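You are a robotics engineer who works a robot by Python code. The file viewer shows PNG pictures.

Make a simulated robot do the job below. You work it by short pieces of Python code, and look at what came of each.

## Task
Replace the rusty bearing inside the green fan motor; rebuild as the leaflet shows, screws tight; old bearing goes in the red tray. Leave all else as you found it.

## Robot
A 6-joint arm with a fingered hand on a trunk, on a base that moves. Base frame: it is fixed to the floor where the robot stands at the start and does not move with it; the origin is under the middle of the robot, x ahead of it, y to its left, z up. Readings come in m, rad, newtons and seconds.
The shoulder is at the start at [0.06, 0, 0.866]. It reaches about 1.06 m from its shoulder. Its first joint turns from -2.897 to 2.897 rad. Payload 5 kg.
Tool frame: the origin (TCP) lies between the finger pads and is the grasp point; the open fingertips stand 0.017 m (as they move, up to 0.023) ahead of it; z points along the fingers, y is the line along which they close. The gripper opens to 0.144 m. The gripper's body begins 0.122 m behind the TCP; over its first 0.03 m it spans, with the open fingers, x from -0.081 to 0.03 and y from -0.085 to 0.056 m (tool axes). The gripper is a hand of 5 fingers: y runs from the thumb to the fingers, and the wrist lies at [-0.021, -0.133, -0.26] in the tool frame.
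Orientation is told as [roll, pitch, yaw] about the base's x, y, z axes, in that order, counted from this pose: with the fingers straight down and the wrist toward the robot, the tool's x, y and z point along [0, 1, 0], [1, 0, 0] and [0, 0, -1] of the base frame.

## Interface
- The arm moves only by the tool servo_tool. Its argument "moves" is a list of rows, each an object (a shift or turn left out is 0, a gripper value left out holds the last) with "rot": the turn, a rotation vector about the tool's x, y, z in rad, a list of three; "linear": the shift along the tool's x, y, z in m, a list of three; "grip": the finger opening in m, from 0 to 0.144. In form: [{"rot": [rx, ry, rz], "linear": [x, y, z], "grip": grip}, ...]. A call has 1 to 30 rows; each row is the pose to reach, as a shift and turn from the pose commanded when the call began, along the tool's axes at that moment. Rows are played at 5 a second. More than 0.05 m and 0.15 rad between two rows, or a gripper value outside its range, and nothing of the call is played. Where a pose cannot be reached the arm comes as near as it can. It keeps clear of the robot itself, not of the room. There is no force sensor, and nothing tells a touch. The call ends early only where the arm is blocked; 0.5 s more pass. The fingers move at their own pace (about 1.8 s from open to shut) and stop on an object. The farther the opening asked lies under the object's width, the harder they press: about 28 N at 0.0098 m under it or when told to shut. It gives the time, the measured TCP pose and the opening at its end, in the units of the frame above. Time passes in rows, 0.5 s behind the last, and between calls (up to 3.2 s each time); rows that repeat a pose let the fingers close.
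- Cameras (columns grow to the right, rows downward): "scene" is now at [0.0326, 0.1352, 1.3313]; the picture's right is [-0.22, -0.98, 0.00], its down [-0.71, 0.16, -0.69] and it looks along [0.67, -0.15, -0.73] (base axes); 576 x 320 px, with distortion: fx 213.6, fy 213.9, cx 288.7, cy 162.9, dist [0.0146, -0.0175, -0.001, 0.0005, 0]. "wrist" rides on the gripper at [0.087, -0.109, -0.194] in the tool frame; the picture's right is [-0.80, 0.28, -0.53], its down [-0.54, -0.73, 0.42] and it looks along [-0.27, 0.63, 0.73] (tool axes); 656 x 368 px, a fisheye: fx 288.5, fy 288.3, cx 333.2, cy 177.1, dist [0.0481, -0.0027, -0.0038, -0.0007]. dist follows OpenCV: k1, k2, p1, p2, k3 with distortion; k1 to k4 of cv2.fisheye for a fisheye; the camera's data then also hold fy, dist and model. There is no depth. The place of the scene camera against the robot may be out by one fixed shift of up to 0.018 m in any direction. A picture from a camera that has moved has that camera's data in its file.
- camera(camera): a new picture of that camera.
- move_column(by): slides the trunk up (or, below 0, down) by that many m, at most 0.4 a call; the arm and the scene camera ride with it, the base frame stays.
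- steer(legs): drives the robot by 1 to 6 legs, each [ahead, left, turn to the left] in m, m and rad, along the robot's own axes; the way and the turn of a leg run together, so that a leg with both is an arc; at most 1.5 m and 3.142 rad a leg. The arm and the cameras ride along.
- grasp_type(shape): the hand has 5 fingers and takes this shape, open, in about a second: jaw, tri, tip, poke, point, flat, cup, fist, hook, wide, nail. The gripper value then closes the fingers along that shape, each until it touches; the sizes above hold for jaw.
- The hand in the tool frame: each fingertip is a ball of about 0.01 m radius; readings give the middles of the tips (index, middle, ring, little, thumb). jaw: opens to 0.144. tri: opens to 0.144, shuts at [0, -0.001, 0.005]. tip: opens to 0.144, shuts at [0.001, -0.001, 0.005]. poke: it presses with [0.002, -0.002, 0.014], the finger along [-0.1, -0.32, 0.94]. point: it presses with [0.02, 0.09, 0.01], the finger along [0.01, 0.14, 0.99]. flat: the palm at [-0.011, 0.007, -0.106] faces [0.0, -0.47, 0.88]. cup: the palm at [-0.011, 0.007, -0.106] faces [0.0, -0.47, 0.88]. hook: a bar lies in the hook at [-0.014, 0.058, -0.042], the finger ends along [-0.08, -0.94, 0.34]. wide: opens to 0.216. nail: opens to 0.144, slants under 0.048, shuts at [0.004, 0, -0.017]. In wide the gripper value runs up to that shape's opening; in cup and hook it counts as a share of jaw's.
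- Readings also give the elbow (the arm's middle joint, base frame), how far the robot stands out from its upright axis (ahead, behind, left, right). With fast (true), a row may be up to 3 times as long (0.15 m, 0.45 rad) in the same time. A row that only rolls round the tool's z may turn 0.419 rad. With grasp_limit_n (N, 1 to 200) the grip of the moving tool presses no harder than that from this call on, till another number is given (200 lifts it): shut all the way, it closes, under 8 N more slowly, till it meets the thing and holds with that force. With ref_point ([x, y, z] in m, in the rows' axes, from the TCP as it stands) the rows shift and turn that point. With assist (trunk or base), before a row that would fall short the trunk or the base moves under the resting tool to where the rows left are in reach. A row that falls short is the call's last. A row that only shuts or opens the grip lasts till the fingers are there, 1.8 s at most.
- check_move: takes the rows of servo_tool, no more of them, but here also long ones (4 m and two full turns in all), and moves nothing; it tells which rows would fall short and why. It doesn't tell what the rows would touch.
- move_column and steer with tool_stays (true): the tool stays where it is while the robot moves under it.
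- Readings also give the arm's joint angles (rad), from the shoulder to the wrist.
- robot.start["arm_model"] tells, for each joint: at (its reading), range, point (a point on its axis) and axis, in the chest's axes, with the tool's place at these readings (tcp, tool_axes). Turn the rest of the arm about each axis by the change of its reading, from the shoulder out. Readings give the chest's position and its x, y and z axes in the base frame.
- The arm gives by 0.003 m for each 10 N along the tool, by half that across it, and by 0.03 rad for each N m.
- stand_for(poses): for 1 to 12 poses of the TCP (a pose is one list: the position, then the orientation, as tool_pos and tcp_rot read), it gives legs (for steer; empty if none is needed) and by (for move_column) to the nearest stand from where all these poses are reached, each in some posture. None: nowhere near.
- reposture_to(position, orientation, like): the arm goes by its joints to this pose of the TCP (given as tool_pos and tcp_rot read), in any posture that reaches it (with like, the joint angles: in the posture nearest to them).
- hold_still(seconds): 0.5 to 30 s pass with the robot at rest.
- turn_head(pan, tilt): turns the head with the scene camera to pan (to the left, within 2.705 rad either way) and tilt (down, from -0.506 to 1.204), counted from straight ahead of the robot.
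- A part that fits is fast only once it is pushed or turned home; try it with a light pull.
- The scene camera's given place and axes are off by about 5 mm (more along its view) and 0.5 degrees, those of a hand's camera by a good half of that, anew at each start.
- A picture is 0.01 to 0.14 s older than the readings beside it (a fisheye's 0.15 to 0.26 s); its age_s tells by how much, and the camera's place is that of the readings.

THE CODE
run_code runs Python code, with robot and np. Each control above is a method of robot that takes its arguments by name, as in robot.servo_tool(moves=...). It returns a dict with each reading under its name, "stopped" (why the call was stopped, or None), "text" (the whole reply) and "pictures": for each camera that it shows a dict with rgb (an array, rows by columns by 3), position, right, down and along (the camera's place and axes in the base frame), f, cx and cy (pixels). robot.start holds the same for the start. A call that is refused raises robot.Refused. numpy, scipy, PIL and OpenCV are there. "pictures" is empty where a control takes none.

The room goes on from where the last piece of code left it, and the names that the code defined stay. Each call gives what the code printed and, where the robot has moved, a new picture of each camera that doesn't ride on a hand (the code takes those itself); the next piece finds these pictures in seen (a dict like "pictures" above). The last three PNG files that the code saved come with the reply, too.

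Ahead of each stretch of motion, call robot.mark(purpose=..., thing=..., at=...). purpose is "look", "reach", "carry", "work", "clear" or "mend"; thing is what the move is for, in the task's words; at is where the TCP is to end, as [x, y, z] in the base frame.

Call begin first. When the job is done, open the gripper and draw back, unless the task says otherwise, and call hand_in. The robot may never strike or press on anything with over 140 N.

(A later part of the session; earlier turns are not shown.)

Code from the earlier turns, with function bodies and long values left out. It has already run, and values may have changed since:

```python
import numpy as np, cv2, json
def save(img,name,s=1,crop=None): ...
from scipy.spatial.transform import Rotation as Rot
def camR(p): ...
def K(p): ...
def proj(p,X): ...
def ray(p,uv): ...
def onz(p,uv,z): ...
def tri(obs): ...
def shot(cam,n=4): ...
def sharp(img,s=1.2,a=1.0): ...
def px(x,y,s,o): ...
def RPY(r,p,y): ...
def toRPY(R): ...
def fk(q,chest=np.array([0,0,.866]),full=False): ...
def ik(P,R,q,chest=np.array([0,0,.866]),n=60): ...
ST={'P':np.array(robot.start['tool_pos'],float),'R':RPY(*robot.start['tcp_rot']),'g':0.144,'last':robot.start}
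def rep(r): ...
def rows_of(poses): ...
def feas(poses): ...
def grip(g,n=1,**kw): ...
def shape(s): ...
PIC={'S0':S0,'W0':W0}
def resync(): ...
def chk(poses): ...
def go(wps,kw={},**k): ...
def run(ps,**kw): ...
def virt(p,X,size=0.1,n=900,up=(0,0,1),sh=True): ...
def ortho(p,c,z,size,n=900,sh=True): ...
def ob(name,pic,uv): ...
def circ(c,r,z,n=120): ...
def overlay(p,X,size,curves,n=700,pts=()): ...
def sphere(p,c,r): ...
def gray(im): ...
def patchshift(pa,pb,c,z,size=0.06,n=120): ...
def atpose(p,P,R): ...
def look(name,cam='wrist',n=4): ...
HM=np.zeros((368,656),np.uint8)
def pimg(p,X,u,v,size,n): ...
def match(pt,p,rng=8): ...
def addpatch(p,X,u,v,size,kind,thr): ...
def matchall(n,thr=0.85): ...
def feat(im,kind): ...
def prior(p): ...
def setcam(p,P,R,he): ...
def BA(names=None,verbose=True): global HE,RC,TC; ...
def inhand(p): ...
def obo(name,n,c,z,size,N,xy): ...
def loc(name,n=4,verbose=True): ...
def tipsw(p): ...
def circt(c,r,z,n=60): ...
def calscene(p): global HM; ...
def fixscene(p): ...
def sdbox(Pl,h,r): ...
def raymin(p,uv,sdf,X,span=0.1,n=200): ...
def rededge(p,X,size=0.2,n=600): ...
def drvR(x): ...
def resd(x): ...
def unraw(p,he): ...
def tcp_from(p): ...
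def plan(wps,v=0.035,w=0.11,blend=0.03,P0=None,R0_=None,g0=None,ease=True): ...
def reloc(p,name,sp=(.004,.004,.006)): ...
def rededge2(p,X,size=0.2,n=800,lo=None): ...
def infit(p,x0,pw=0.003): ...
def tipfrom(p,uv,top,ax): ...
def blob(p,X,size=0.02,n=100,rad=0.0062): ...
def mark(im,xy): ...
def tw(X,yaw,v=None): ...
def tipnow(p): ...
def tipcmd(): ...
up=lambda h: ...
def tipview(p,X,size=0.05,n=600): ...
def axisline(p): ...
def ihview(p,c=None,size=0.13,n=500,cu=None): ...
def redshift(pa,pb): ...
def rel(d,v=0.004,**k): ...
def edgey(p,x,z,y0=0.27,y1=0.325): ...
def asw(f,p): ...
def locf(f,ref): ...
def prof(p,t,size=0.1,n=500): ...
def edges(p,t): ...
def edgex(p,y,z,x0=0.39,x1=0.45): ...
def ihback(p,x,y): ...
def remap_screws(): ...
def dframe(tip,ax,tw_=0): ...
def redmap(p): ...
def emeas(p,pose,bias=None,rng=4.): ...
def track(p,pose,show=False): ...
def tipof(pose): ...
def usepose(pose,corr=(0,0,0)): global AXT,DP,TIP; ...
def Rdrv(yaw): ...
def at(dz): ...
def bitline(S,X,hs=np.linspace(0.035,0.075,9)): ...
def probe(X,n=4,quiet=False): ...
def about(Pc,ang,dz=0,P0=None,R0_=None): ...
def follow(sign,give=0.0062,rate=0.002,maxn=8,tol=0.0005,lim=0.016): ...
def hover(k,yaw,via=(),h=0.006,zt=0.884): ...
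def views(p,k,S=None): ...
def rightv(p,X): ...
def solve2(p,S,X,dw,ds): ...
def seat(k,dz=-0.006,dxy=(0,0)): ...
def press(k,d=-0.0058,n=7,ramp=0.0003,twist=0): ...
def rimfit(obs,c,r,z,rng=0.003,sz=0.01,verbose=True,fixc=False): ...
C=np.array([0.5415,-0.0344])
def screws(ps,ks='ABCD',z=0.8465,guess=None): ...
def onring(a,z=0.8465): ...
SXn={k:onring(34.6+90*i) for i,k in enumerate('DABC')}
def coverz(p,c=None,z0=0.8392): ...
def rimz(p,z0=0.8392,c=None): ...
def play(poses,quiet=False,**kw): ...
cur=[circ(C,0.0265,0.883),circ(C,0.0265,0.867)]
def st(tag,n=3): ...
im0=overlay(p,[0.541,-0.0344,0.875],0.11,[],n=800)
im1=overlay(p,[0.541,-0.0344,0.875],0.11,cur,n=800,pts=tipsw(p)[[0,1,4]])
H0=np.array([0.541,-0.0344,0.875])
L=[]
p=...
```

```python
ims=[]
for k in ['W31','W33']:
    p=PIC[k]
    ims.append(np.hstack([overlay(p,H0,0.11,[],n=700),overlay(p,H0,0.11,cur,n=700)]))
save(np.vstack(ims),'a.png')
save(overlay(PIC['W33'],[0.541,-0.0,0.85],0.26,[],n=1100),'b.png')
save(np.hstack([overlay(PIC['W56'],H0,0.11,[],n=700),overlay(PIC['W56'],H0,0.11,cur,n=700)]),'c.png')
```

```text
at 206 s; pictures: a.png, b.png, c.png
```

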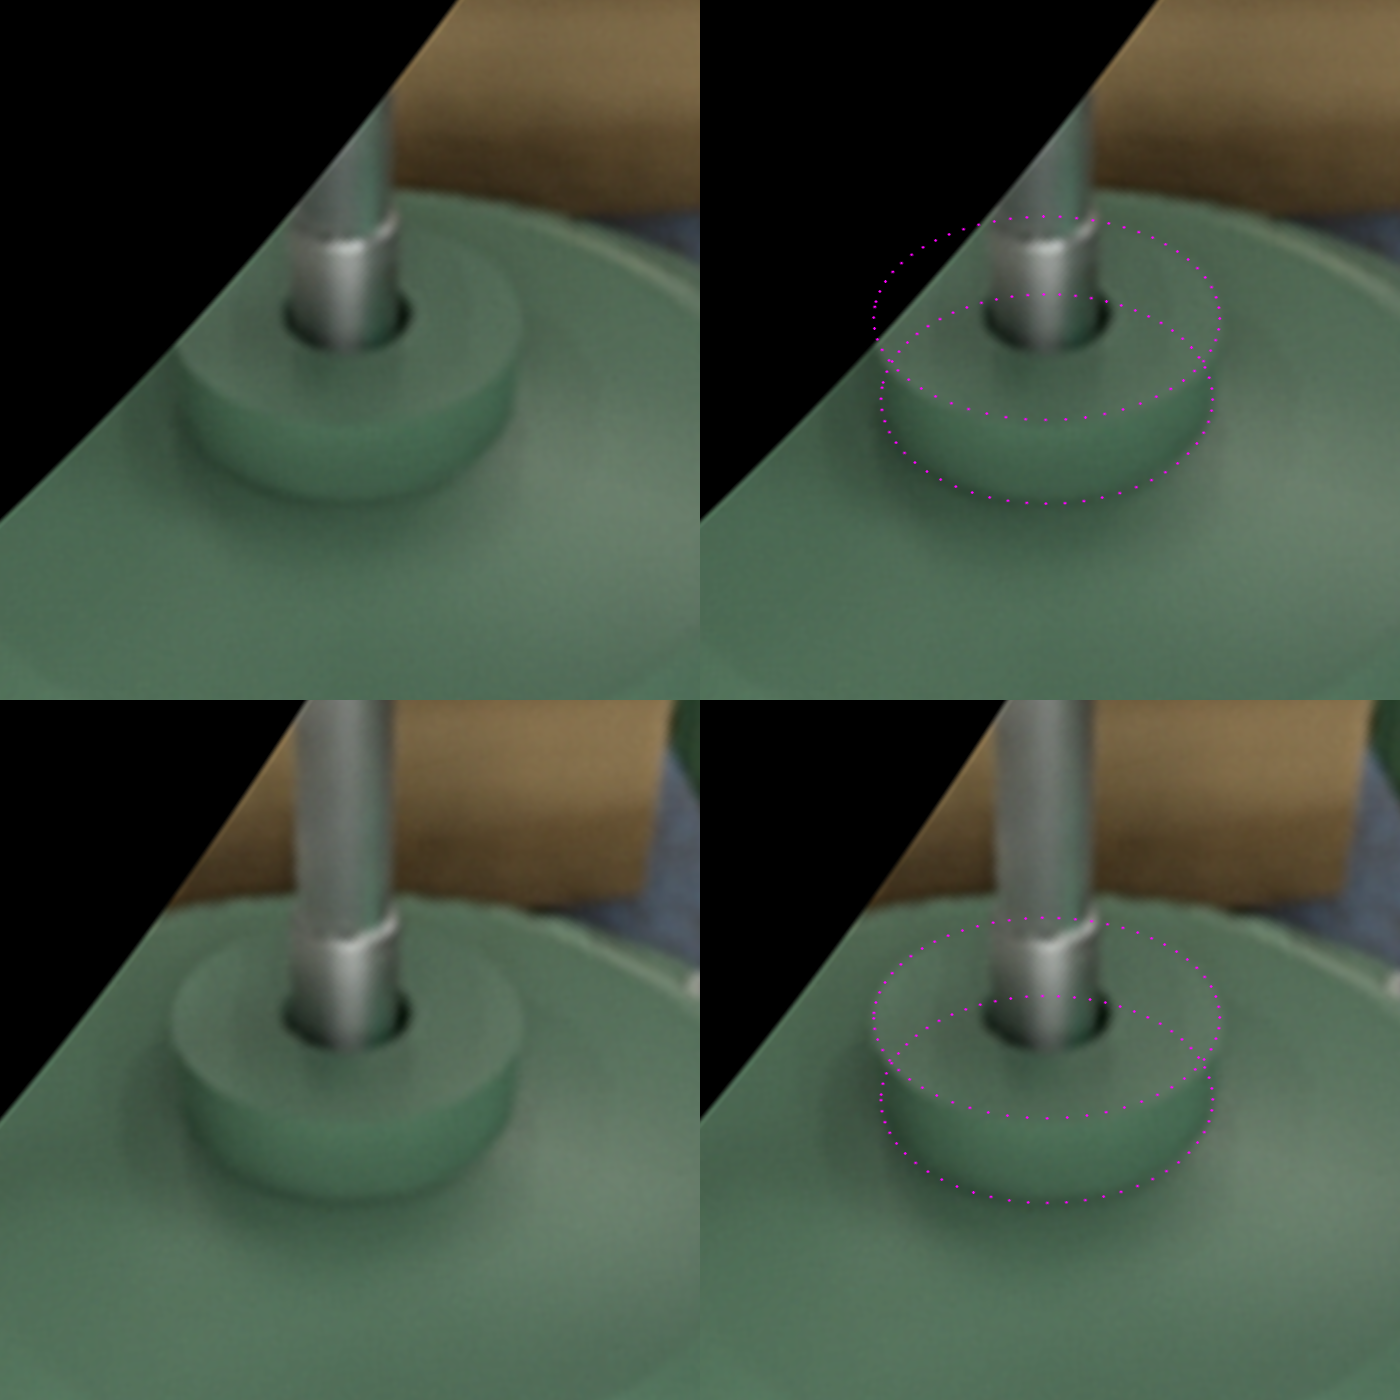

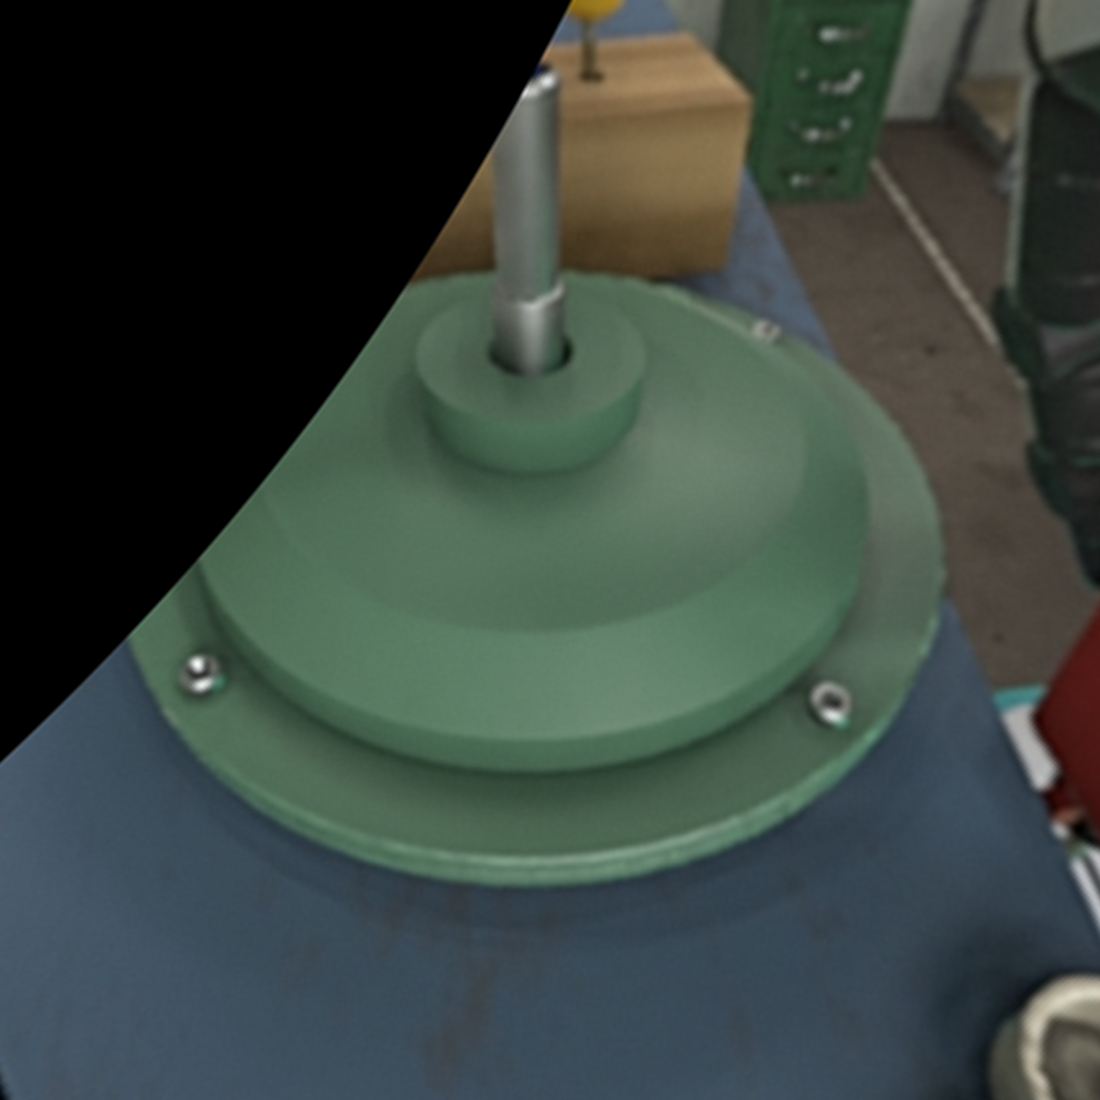

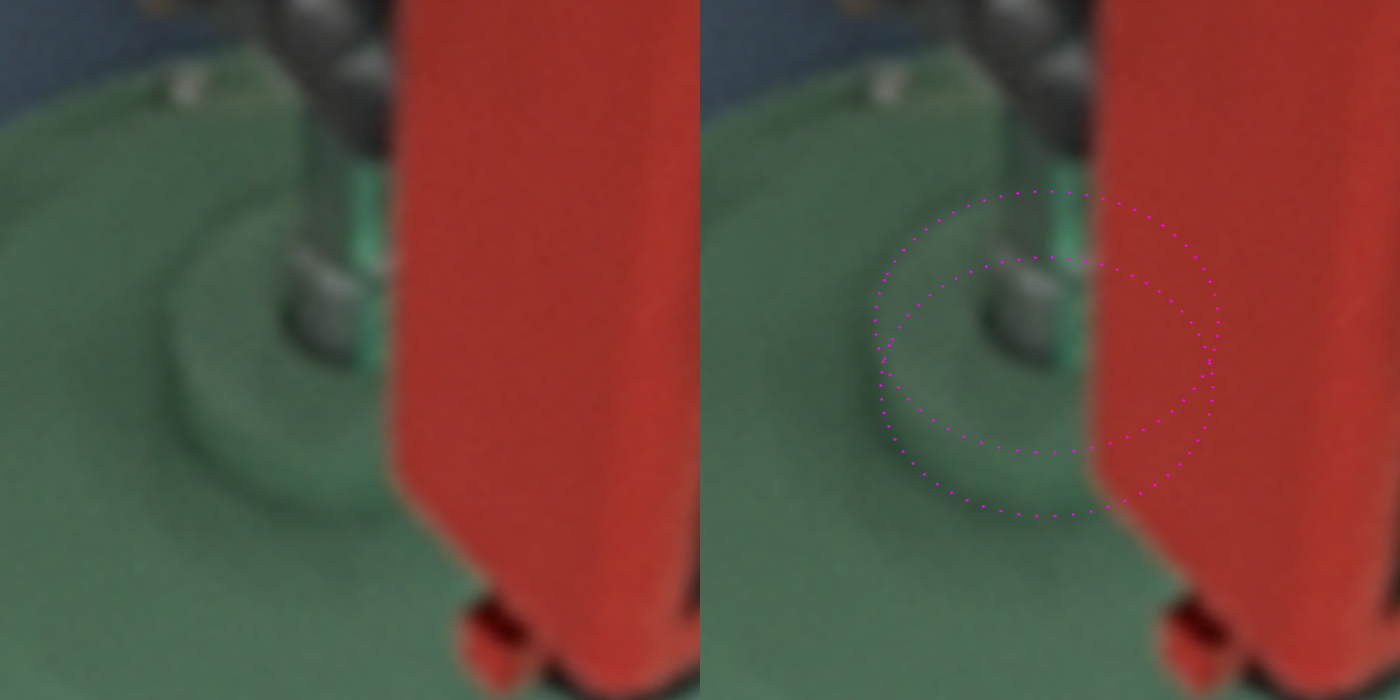

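```python
robot.mark(purpose='mend',thing='top cover of the green fan motor',at=list(ST['P']))
for g in [0.043,0.047,0.051,0.056]:
    grip(g,quiet=True);p=st('g%.3f w%.4f'%(g,ST['last']['gripper_width']));print('      tips',p['tips'][[0,1,4]].round(4).tolist())
save(p['rgb'],'a.png',2)
```

```text
g0.043 w0.0440 give [ 2.3 -2.4 10.6] drot [-1. -3.  0.] tip r [35.1 36.2 24.6] z [0.8901 0.8911 0.892 ] rim [ 0.5409 -0.0342  0.8395]
      tips [[0.0124, 0.0318, 0.0056], [-0.0124, 0.0321, 0.0046], [-0.0001, -0.0259, 0.0021]]
   g0.047 w0.0490 give [-0.  -1.5  1.3] drot [ 2. -1.  0.] tip r [35.4 35.1 36.5] z [0.8804 0.8813 0.8798] rim [ 0.5406 -0.0341  0.8392]
      tips [[0.0128, 0.0337, 0.006], [-0.0118, 0.0334, 0.0051], [0.0001, -0.036, 0.0048]]
   g0.051 w0.0499 give [-0.1 -1.5  1.6] drot [ 2. -2.  0.] tip r [36.6 38.  38.1] z [0.881  0.881  0.8803] rim [ 0.5408 -0.0341  0.8391]
      tips [[0.0122, 0.0354, 0.0057], [-0.0128, 0.0363, 0.0057], [0.0, -0.0374, 0.0045]]
   g0.056 w0.0540 give [ 0.1 -1.6  1.5] drot [ 2. -2.  0.] tip r [39.6 39.7 39.9] z [0.8813 0.8818 0.8811] rim [ 0.5409 -0.0341  0.8392]
      tips [[0.0129, 0.0383, 0.0055], [-0.0117, 0.0384, 0.0049], [-0.0008, -0.0392, 0.0035]]
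at 209 s; pictures: scene, a.png
```

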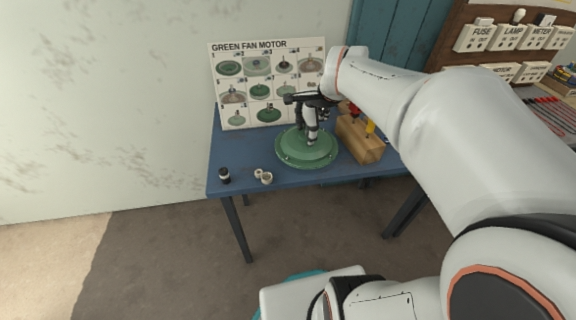

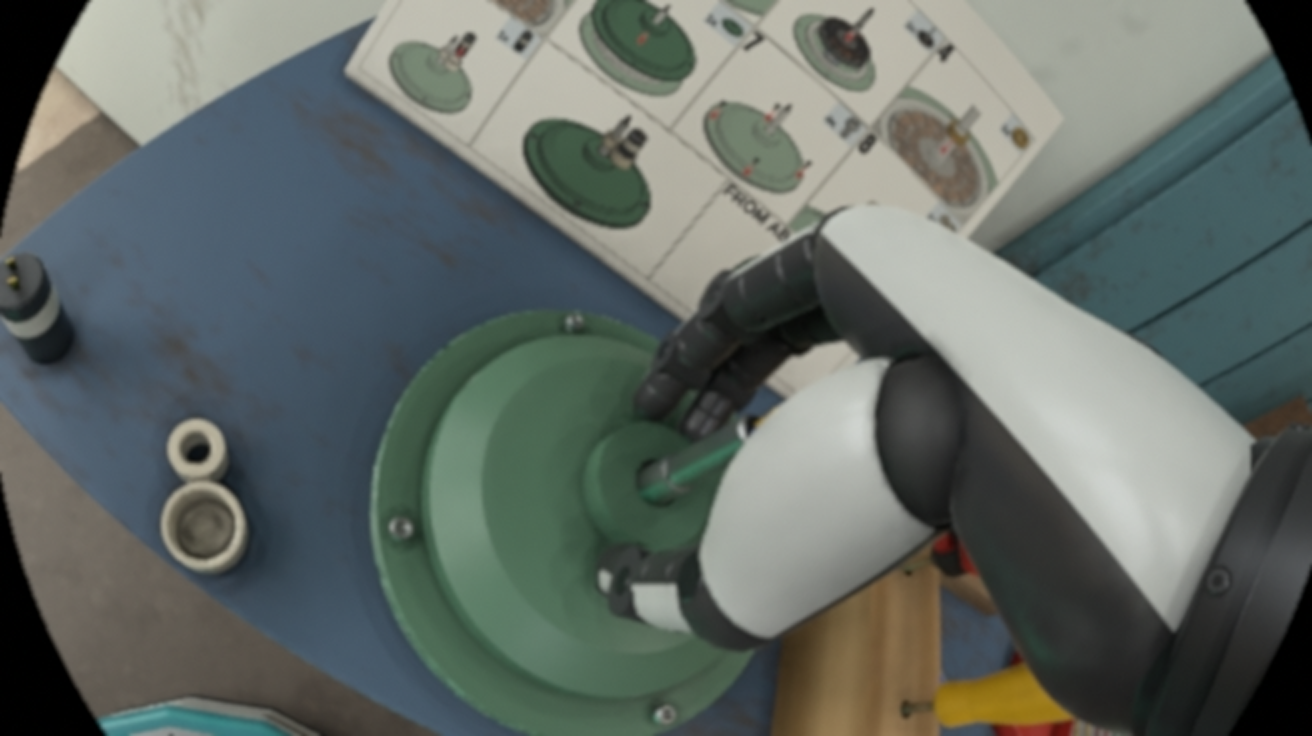

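```python
def pinchpose(Xc,R,tip=np.array([0.001,0,0.005])): return np.array(Xc)-R@tip
for roll in (-1.0,-1.15):
  for yaw in (-0.4,0,0.3,0.6,0.9):
    R=RPY(roll,0,yaw);Pg=pinchpose([0.541,-0.0344,0.877],R);Pp=Pg-R[:,2]*0.07+up(0.01)
    Ps=pinchpose([0.60,0.185,0.842],R)
    ps=plan([(ST['P']+up(0.03),RPY(-0.3,0,yaw*.3)),(Pp,R),(Pg,R),(Pg+up(0.14),R),(Ps+up(0.175),R),(Ps,R)])
    f=feas(ps);fg=feas(plan([(ST['P']+up(0.03),RPY(-0.3,0,yaw*.3)),(Pp,R),(Pg,R)]))
    print(roll,yaw,'err %.4f sv %.3f step %.2f'%f[:3],'q grasp',fg[3].round(2),'q set',f[3].round(2),'cam',(Pg+R@[0.087,-0.109,-0.194]).round(3))
im,bk=ortho(PIC['W76'],(0.60,0.13),0.80,0.45,900);im=np.ascontiguousarray(im)
def dr(im,c,size,n,X,r,col=(255,0,255)):
    cv2.circle(im,(int((c[1]-X[1])/size*n+n/2),int((c[0]-X[0])/size*n+n/2)),int(r/size*n),col,1)
dr(im,(0.60,0.13),0.45,900,(0.60,0.185),0.1074);dr(im,(0.60,0.13),0.45,900,C,0.1074)
save(im,'a.png')
```

```text
-1.0 -0.4 err 0.0000 sv 0.056 step 0.27 q grasp [-0.45  0.21  0.    1.87 -1.66  1.75  0.34] q set [-0.71  0.71  0.    1.21 -1.77  2.16  0.1 ] cam [0.524 0.205 0.912]
-1.0 0 err 0.0000 sv 0.071 step 0.23 q grasp [-0.47 -0.05  0.    2.18 -1.67  1.34  0.43] q set [-0.77  0.45  0.    1.62 -1.66  1.67  0.34] cam [0.432 0.18  0.912]
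-1.0 0.3 err 0.0000 sv 0.071 step 0.18 q grasp [-0.41 -0.26  0.    2.38 -1.7   0.98  0.46] q set [-0.78  0.26  0.    1.89 -1.68  1.34  0.46] cam [0.374 0.138 0.912]
-1.0 0.6 err 0.0000 sv 0.051 step 0.21 q grasp [-0.25 -0.45  0.    2.52 -1.71  0.51  0.48] q set [-0.74  0.08  0.    2.13 -1.77  0.99  0.58] cam [0.33  0.081 0.912]
-1.0 0.9 err 0.0212 sv 0.006 step 0.83 q grasp [ 0.03 -0.55  0.    2.57  1.76  0.1  -3.  ] q set [-0.63 -0.08  0.    2.3  -1.97  0.61  0.76] cam [0.306 0.013 0.912]
-1.15 -0.4 err 0.0000 sv 0.051 step 0.27 q grasp [-0.48  0.29  0.    1.85 -1.79  1.87  0.26] q set [-0.73  0.81  0.    1.13 -1.94  2.31 -0.07] cam [0.525 0.208 0.88 ]
-1.15 0 err 0.0000 sv 0.071 step 0.23 q grasp [-0.52  0.02  0.    2.19 -1.82  1.47  0.42] q set [-0.8   0.53  0.    1.59 -1.79  1.8   0.26] cam [0.432 0.182 0.88 ]
-1.15 0.3 err 0.0000 sv 0.071 step 0.19 q grasp [-0.48 -0.19  0.    2.41 -1.9   1.14  0.52] q set [-0.82  0.33  0.    1.89 -1.82  1.47  0.43] cam [0.373 0.14  0.88 ]
-1.15 0.6 err 0.0124 sv 0.066 step 0.18 q grasp [-0.33 -0.42  0.    2.57 -2.06  0.7   0.67] q set [-0.79  0.14  0.    2.14 -1.95  1.15  0.6 ] cam [0.329 0.083 0.88 ]
-1.15 0.9 err 0.4416 sv 0.004 step 0.70 q grasp [-0.01 -0.58  0.    2.57 -2.86  0.24  1.97] q set [-0.76 -0.28  0.    2.18 -2.86 -0.41  3.  ] cam [0.303 0.015 0.88 ]
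at 209 s; pictures: a.png
```

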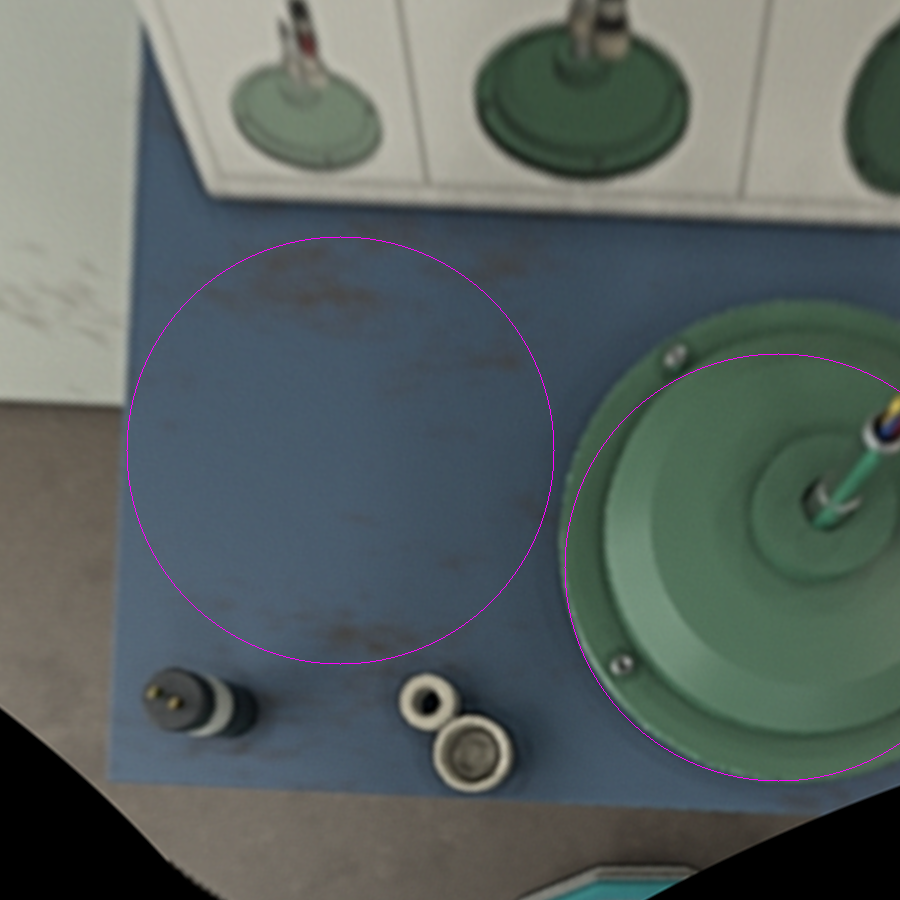

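```python
Rs_=RPY(-1.1,0,0.1);Pg=pinchpose([0.541,-0.0344,0.877],Rs_);Pp=Pg-Rs_[:,2]*0.06+up(0.008)
robot.mark(purpose='reach',thing='top cover of the green fan motor (by its hub, from the side)',at=list(Pg))
go([(ST['P']+np.array([0,0.006,0.028]),RPY(-0.35,0,0.03),0.066),(Pp,Rs_,0.09)],v=0.025,w=0.12)
shape('tip')
p=loc('W80');save(p['rgb'],'a.png',2)
print(p['tips'])
s=look('S80','scene');save(virt(s,[0.5,0.06,0.88],0.5,900)[0],'b.png')
```

```text
t 211.7 pos [0.5361, 0.024, 0.9173] rot [-1.103, -0.005, 0.103] w 0.0902 | err mm [0.8 1.2 1.9] mrad [-2. -5.  3.] stopped None
t 212.6 pos [0.536, 0.024, 0.9173] rot [-1.101, -0.004, 0.1] w 0.1298 | err mm [0.7 1.2 1.9] mrad [-1. -4. -0.] stopped None
[[0.0034, 0.082, 0.0038], [-0.0134, -0.0055, -0.0637], [-0.0358, -0.0108, -0.0792], [-0.0508, -0.012, -0.0887], [-0.0005, -0.0824, 0.0026]]
W80 22 pose [0.5363 0.022  0.9179] [-1.1013 -0.0053  0.1032] vs cmd [ 1.  -0.7  2.5] [-0.7 -5.4  3.2]
[[ 0.0034  0.082   0.0038]
 [-0.0134 -0.0055 -0.0637]
 [-0.0358 -0.0108 -0.0792]
 [-0.0508 -0.012  -0.0887]
 [-0.0005 -0.0824  0.0026]]
at 217 s; pictures: scene, a.png, b.png
```

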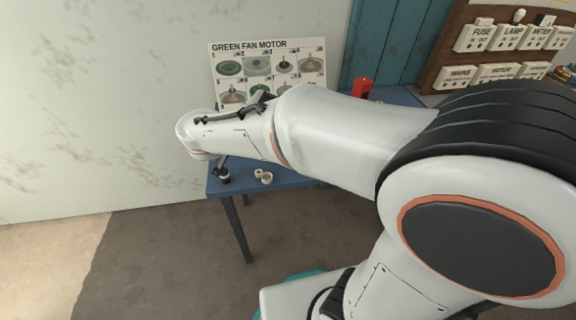

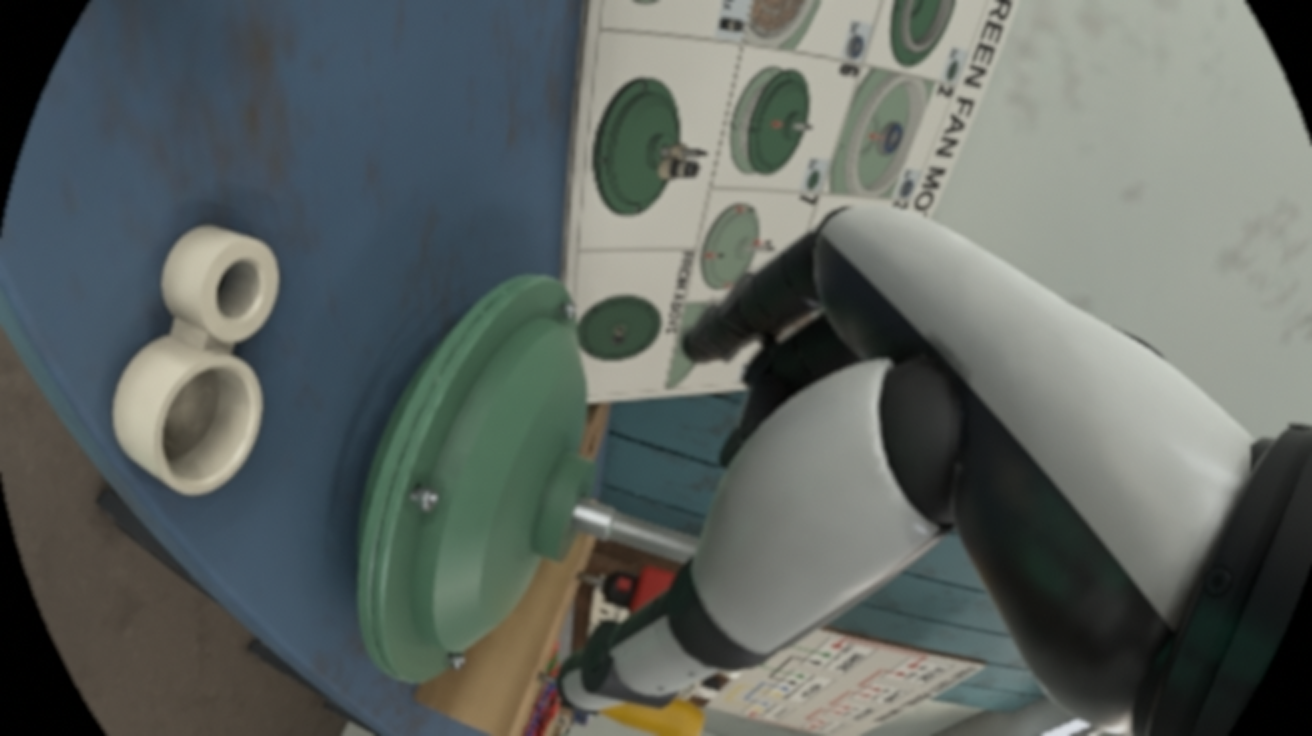

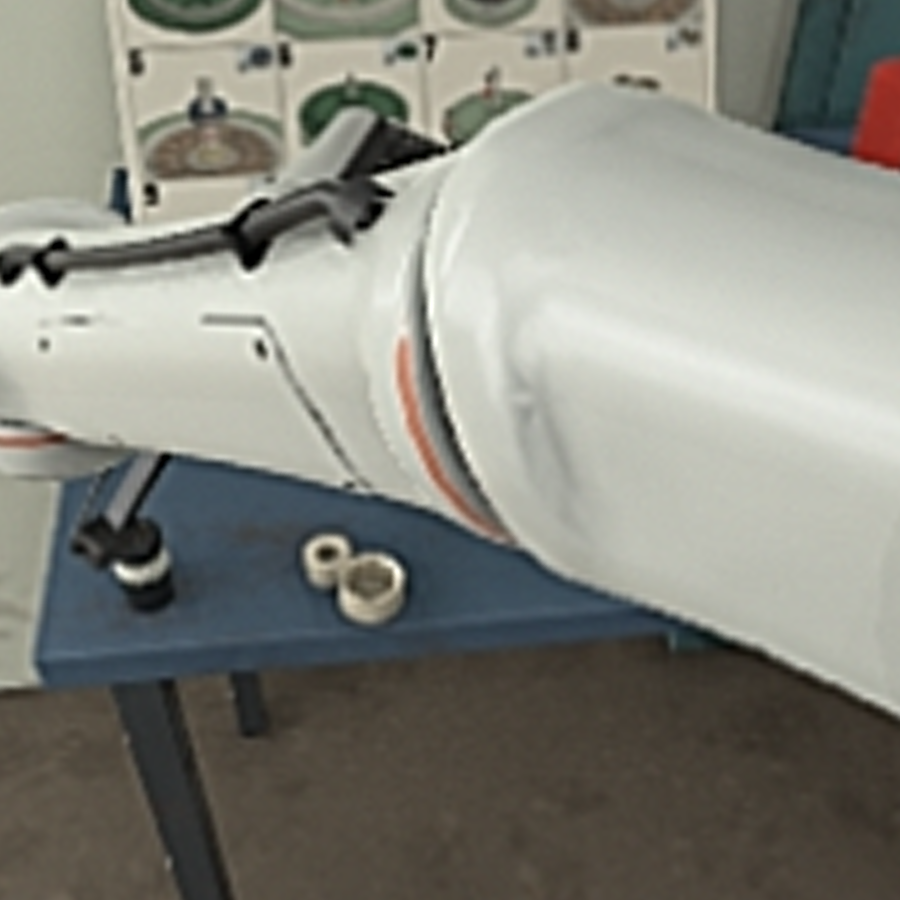

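```python
p=loc('W80',10)
ims=[overlay(p,SXn[k]-up(0.004),0.04,[],n=500) for k in 'ABD']
save(np.hstack(ims),'a.png')
save(overlay(p,[0.541,-0.0344,0.86],0.28,cur+[circ(C,0.1074,0.8392)] if False else cur,n=1100),'b.png')
```

```text
W80 22 pose [0.5363 0.0221 0.9178] [-1.1015 -0.0053  0.1029] vs cmd [ 1.  -0.7  2.4] [-0.9 -5.4  2.9]
at 222 s; pictures: a.png, b.png
```

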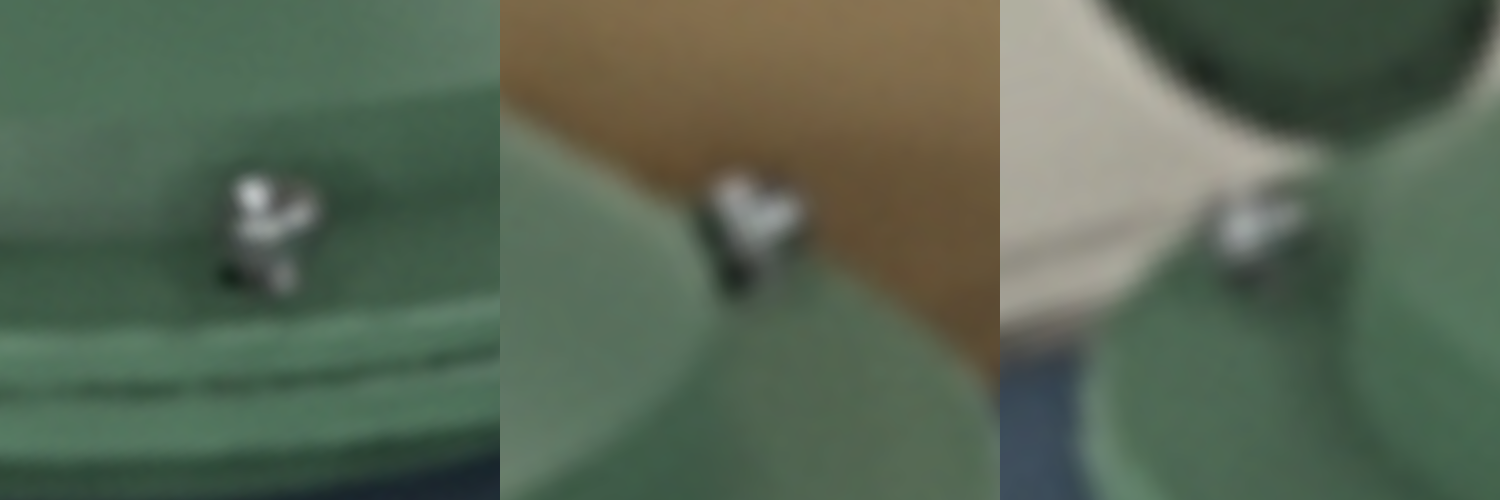

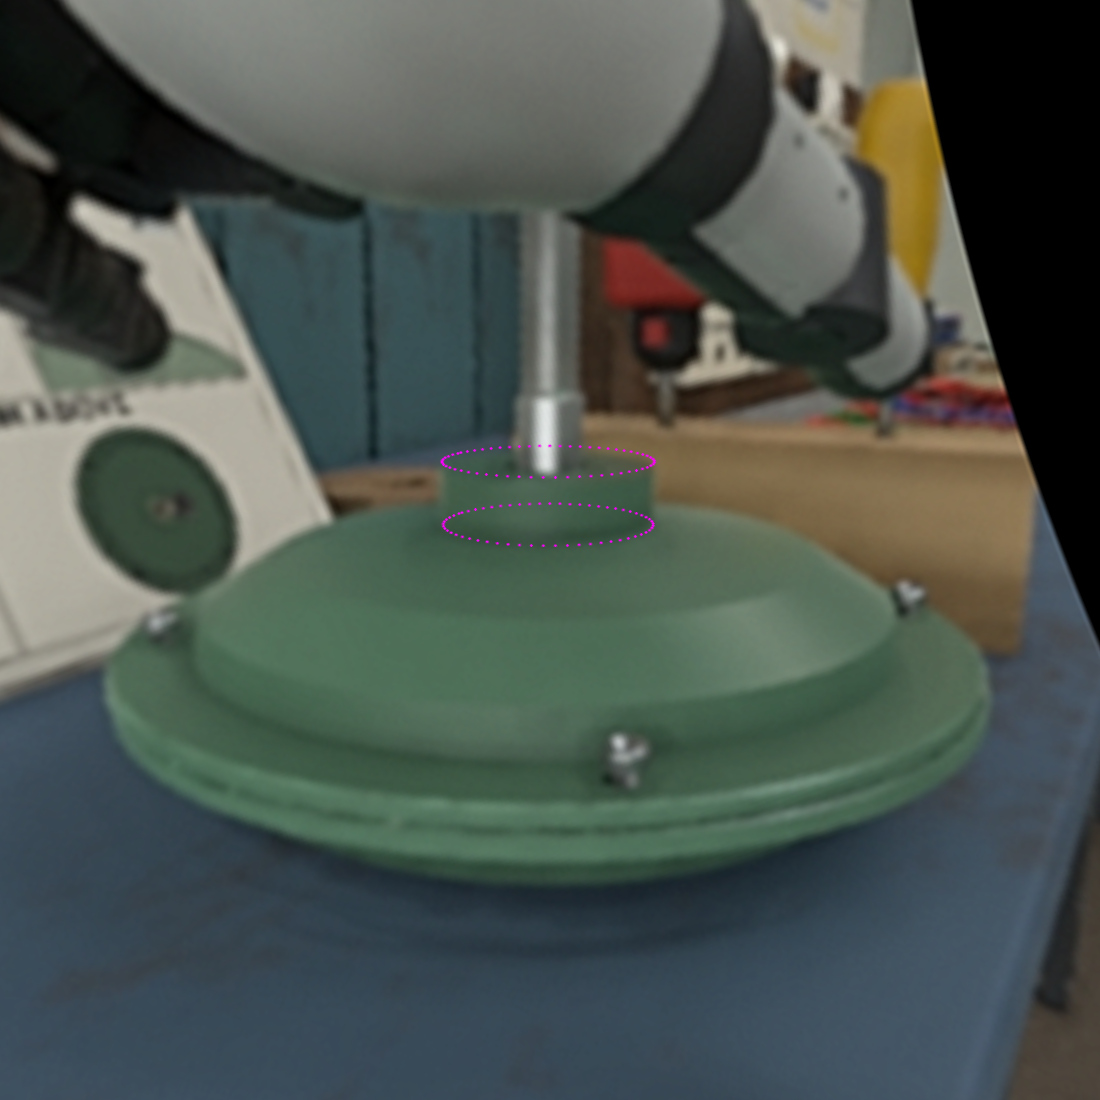

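```python
Pg=pinchpose([0.541,-0.0344,0.877],Rs_)-np.array([0.001,-0.0007,0.0022])
go([(Pg+up(0.003),Rs_,0.06)],v=0.018)
def st2(tag,n=3,idx=(0,4)):
    p=loc('Wt',n,verbose=False);p['use']=False;t=tipsw(p)[list(idx)]
    print('  ',tag,'w %.4f'%ST['last']['gripper_width'],'give',np.round((p['pose'][0]-ST['P'])*1000,1),'drot',np.round(Rot.from_matrix(p['pose'][1]@ST['R'].T).as_rotvec()*1000),'tips-C',np.round((t[:,:2]-C)*1000,1).tolist(),'z',np.round(t[:,2],4));return p
p=st2('near')
save(p['rgb'],'a.png',2)
save(overlay(p,[0.541,-0.0344,0.875],0.14,cur,n=1000,pts=tipsw(p)[[0,4]]),'b.png')
```

```text
t 225.7 pos [0.5407, -0.0295, 0.8845] rot [-1.101, -0.004, 0.1] w 0.0609 | err mm [1.1 0.2 3.5] mrad [-1. -4. -0.] stopped None
   near w 0.0609 give [ 1.6 -1.3  3. ] drot [-1. -5.  2.] tips-C [[38.5, 2.7], [-41.0, -4.3]] z [0.8813 0.8812]
at 226 s; pictures: scene, a.png, b.png
```

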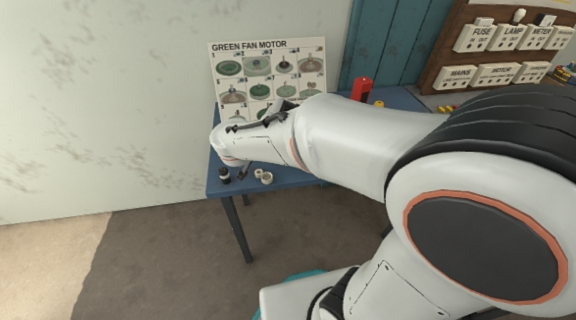

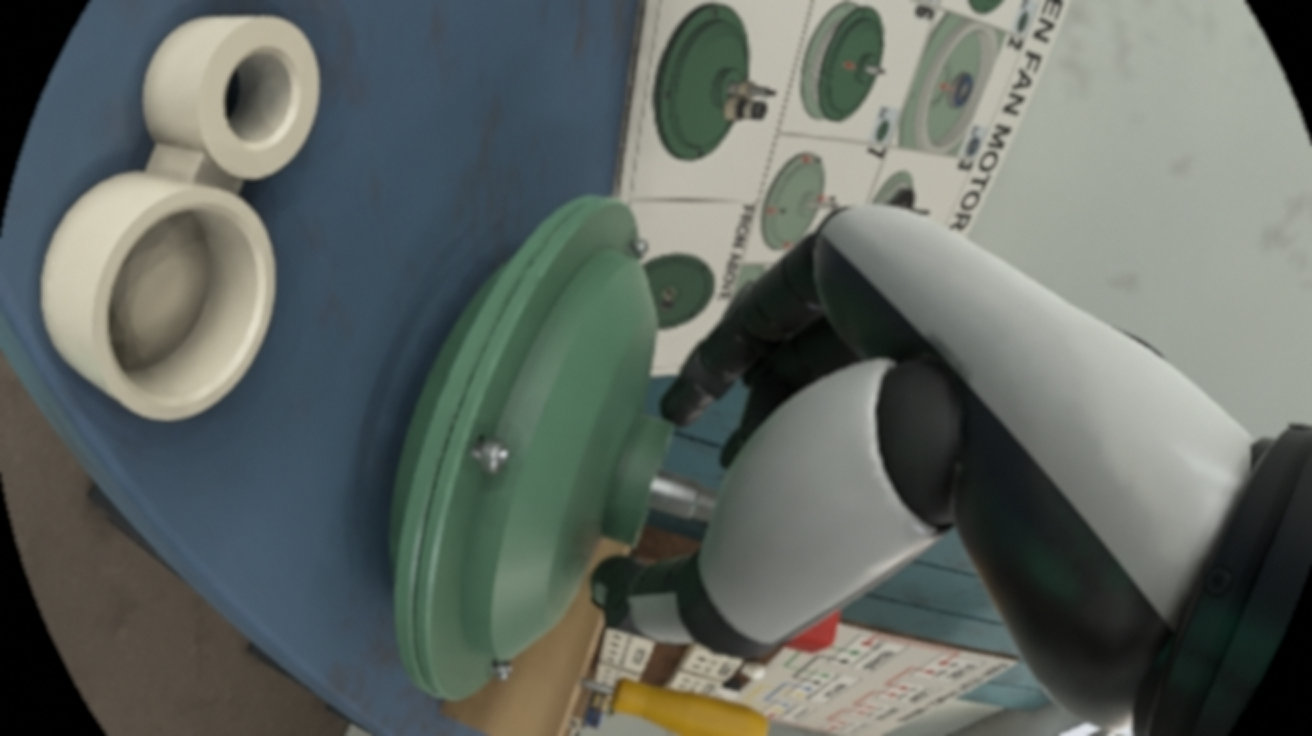

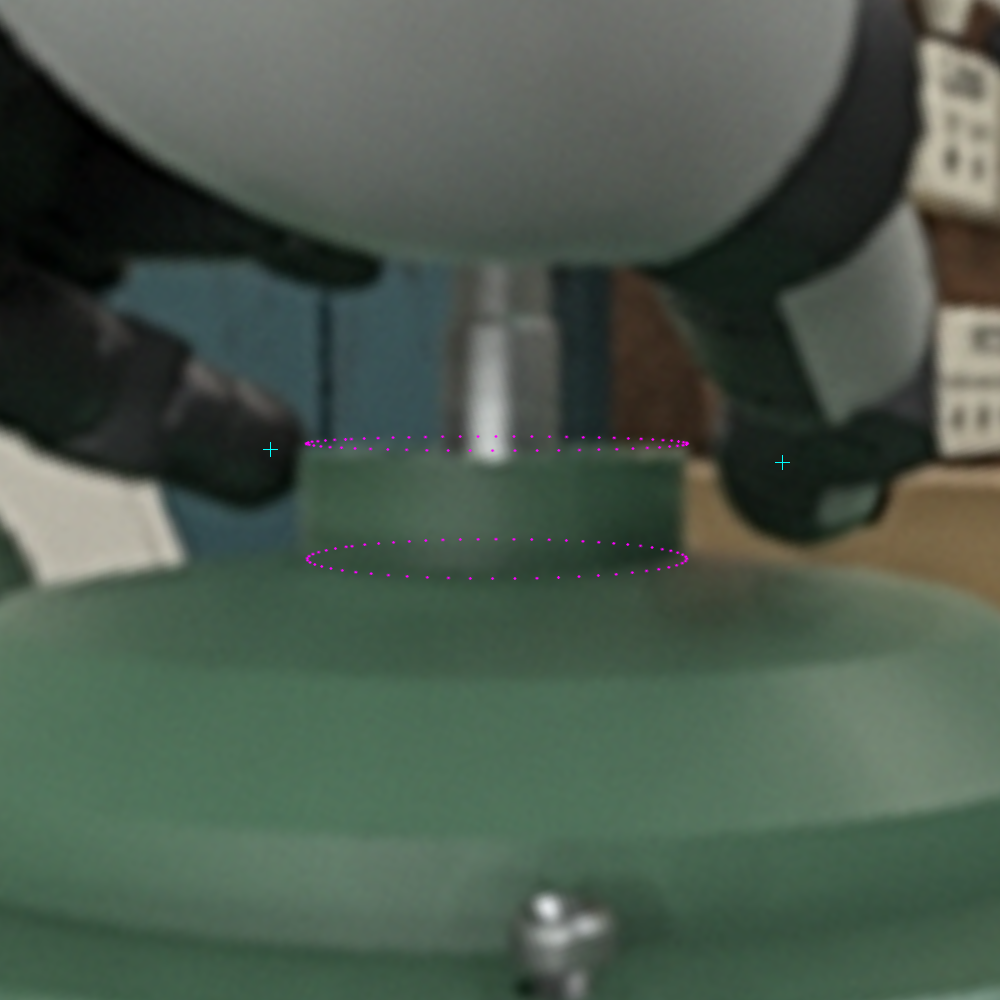

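```python
go([(ST['P']+np.array([0.0012,0,-0.006]),Rs_,0.056)],v=0.006)
p=st2('low');im0=overlay(p,[0.541,-0.0344,0.875],0.14,cur,n=800,pts=tipsw(p)[[0,4]])
grip(0.036,grasp_limit_n=20)
p=st2('shut');im1=overlay(p,[0.541,-0.0344,0.875],0.14,cur,n=800,pts=tipsw(p)[[0,4]])
save(np.vstack([im0[200:650],im1[200:650]]),'b.png',1.5)
```

```text
t 226.8 pos [0.5419, -0.0309, 0.8782] rot [-1.101, -0.004, 0.1] w 0.0562 | err mm [ 1.1 -1.2  3.2] mrad [-1. -4. -0.] stopped None
   low w 0.0562 give [ 1.7 -1.4  3.3] drot [-1. -6.  4.] tips-C [[40.0, 1.8], [-36.9, -4.3]] z [0.876  0.8766]
t 227.9 pos [0.5411, -0.0297, 0.8804] rot [-1.102, -0.01, 0.103] w 0.0476 | err mm [0.3 0.  5.4] mrad [ -1. -10.   3.] stopped None
   shut w 0.0476 give [ 0.7 -1.8  3.7] drot [-0. -7.  2.] tips-C [[29.4, 2.6], [-31.4, -3.5]] z [0.8766 0.8788]
at 228 s; pictures: scene, b.png
```

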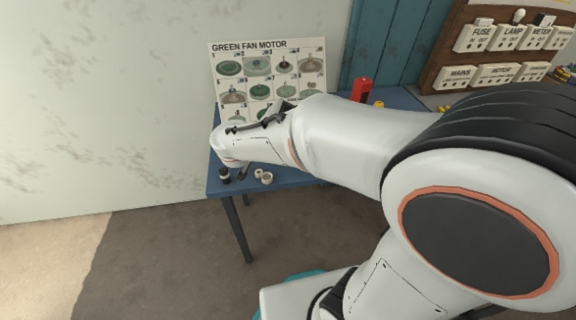

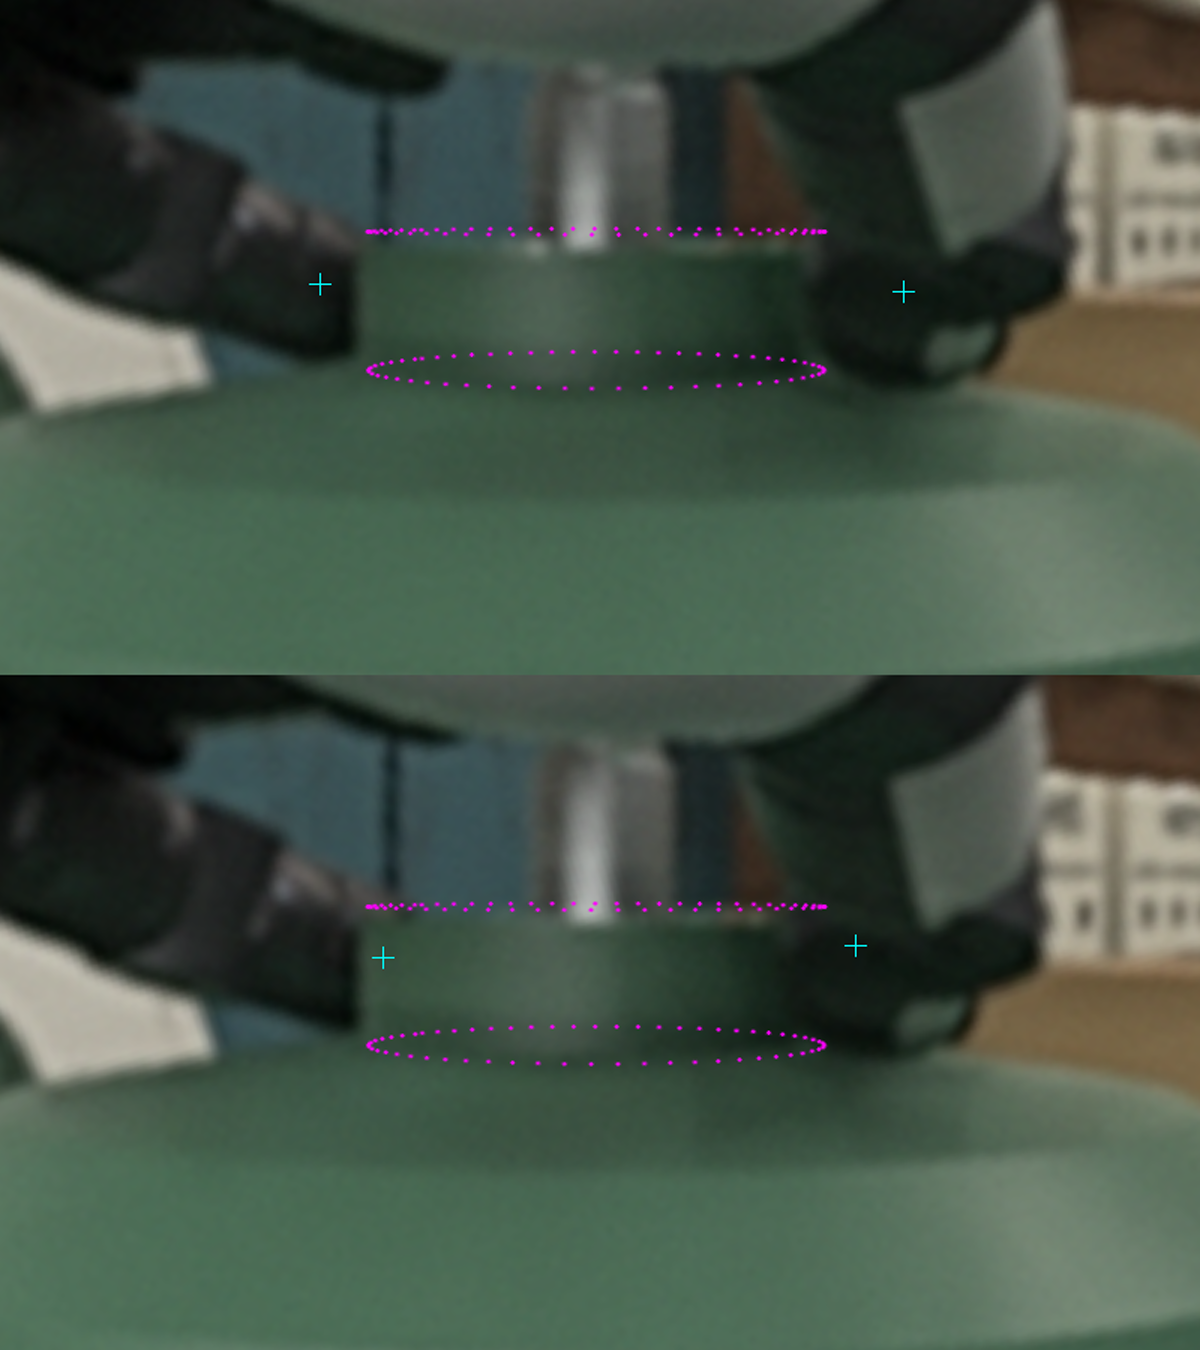

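```python
for i in range(2):
    p=st2('again');print(p['tips'][[0,4]])
r=robot.camera(camera='wrist');print({k:v for k,v in r.items() if k not in('pictures',)})
save(overlay(p,[0.541,-0.0344,0.875],0.14,cur,n=1000,pts=tipsw(p)[[0,4]]),'b.png')
save(p['rgb'],'a.png',2)
```

```text
again w 0.0476 give [ 0.7 -1.6  3.7] drot [-1. -7.  1.] tips-C [[29.4, 2.7], [-31.4, -3.3]] z [0.8766 0.8789]
[[ 0.0005  0.0292  0.004 ]
 [-0.0018 -0.0319  0.0026]]
   again w 0.0476 give [ 0.7 -1.7  3.7] drot [-1. -7.  2.] tips-C [[29.4, 2.7], [-31.4, -3.3]] z [0.8766 0.8788]
[[ 0.0005  0.0292  0.004 ]
 [-0.0018 -0.0319  0.0026]]
{'stopped': None, 'text': 'taken', 'taken': ''}
at 228 s; pictures: b.png, a.png
```

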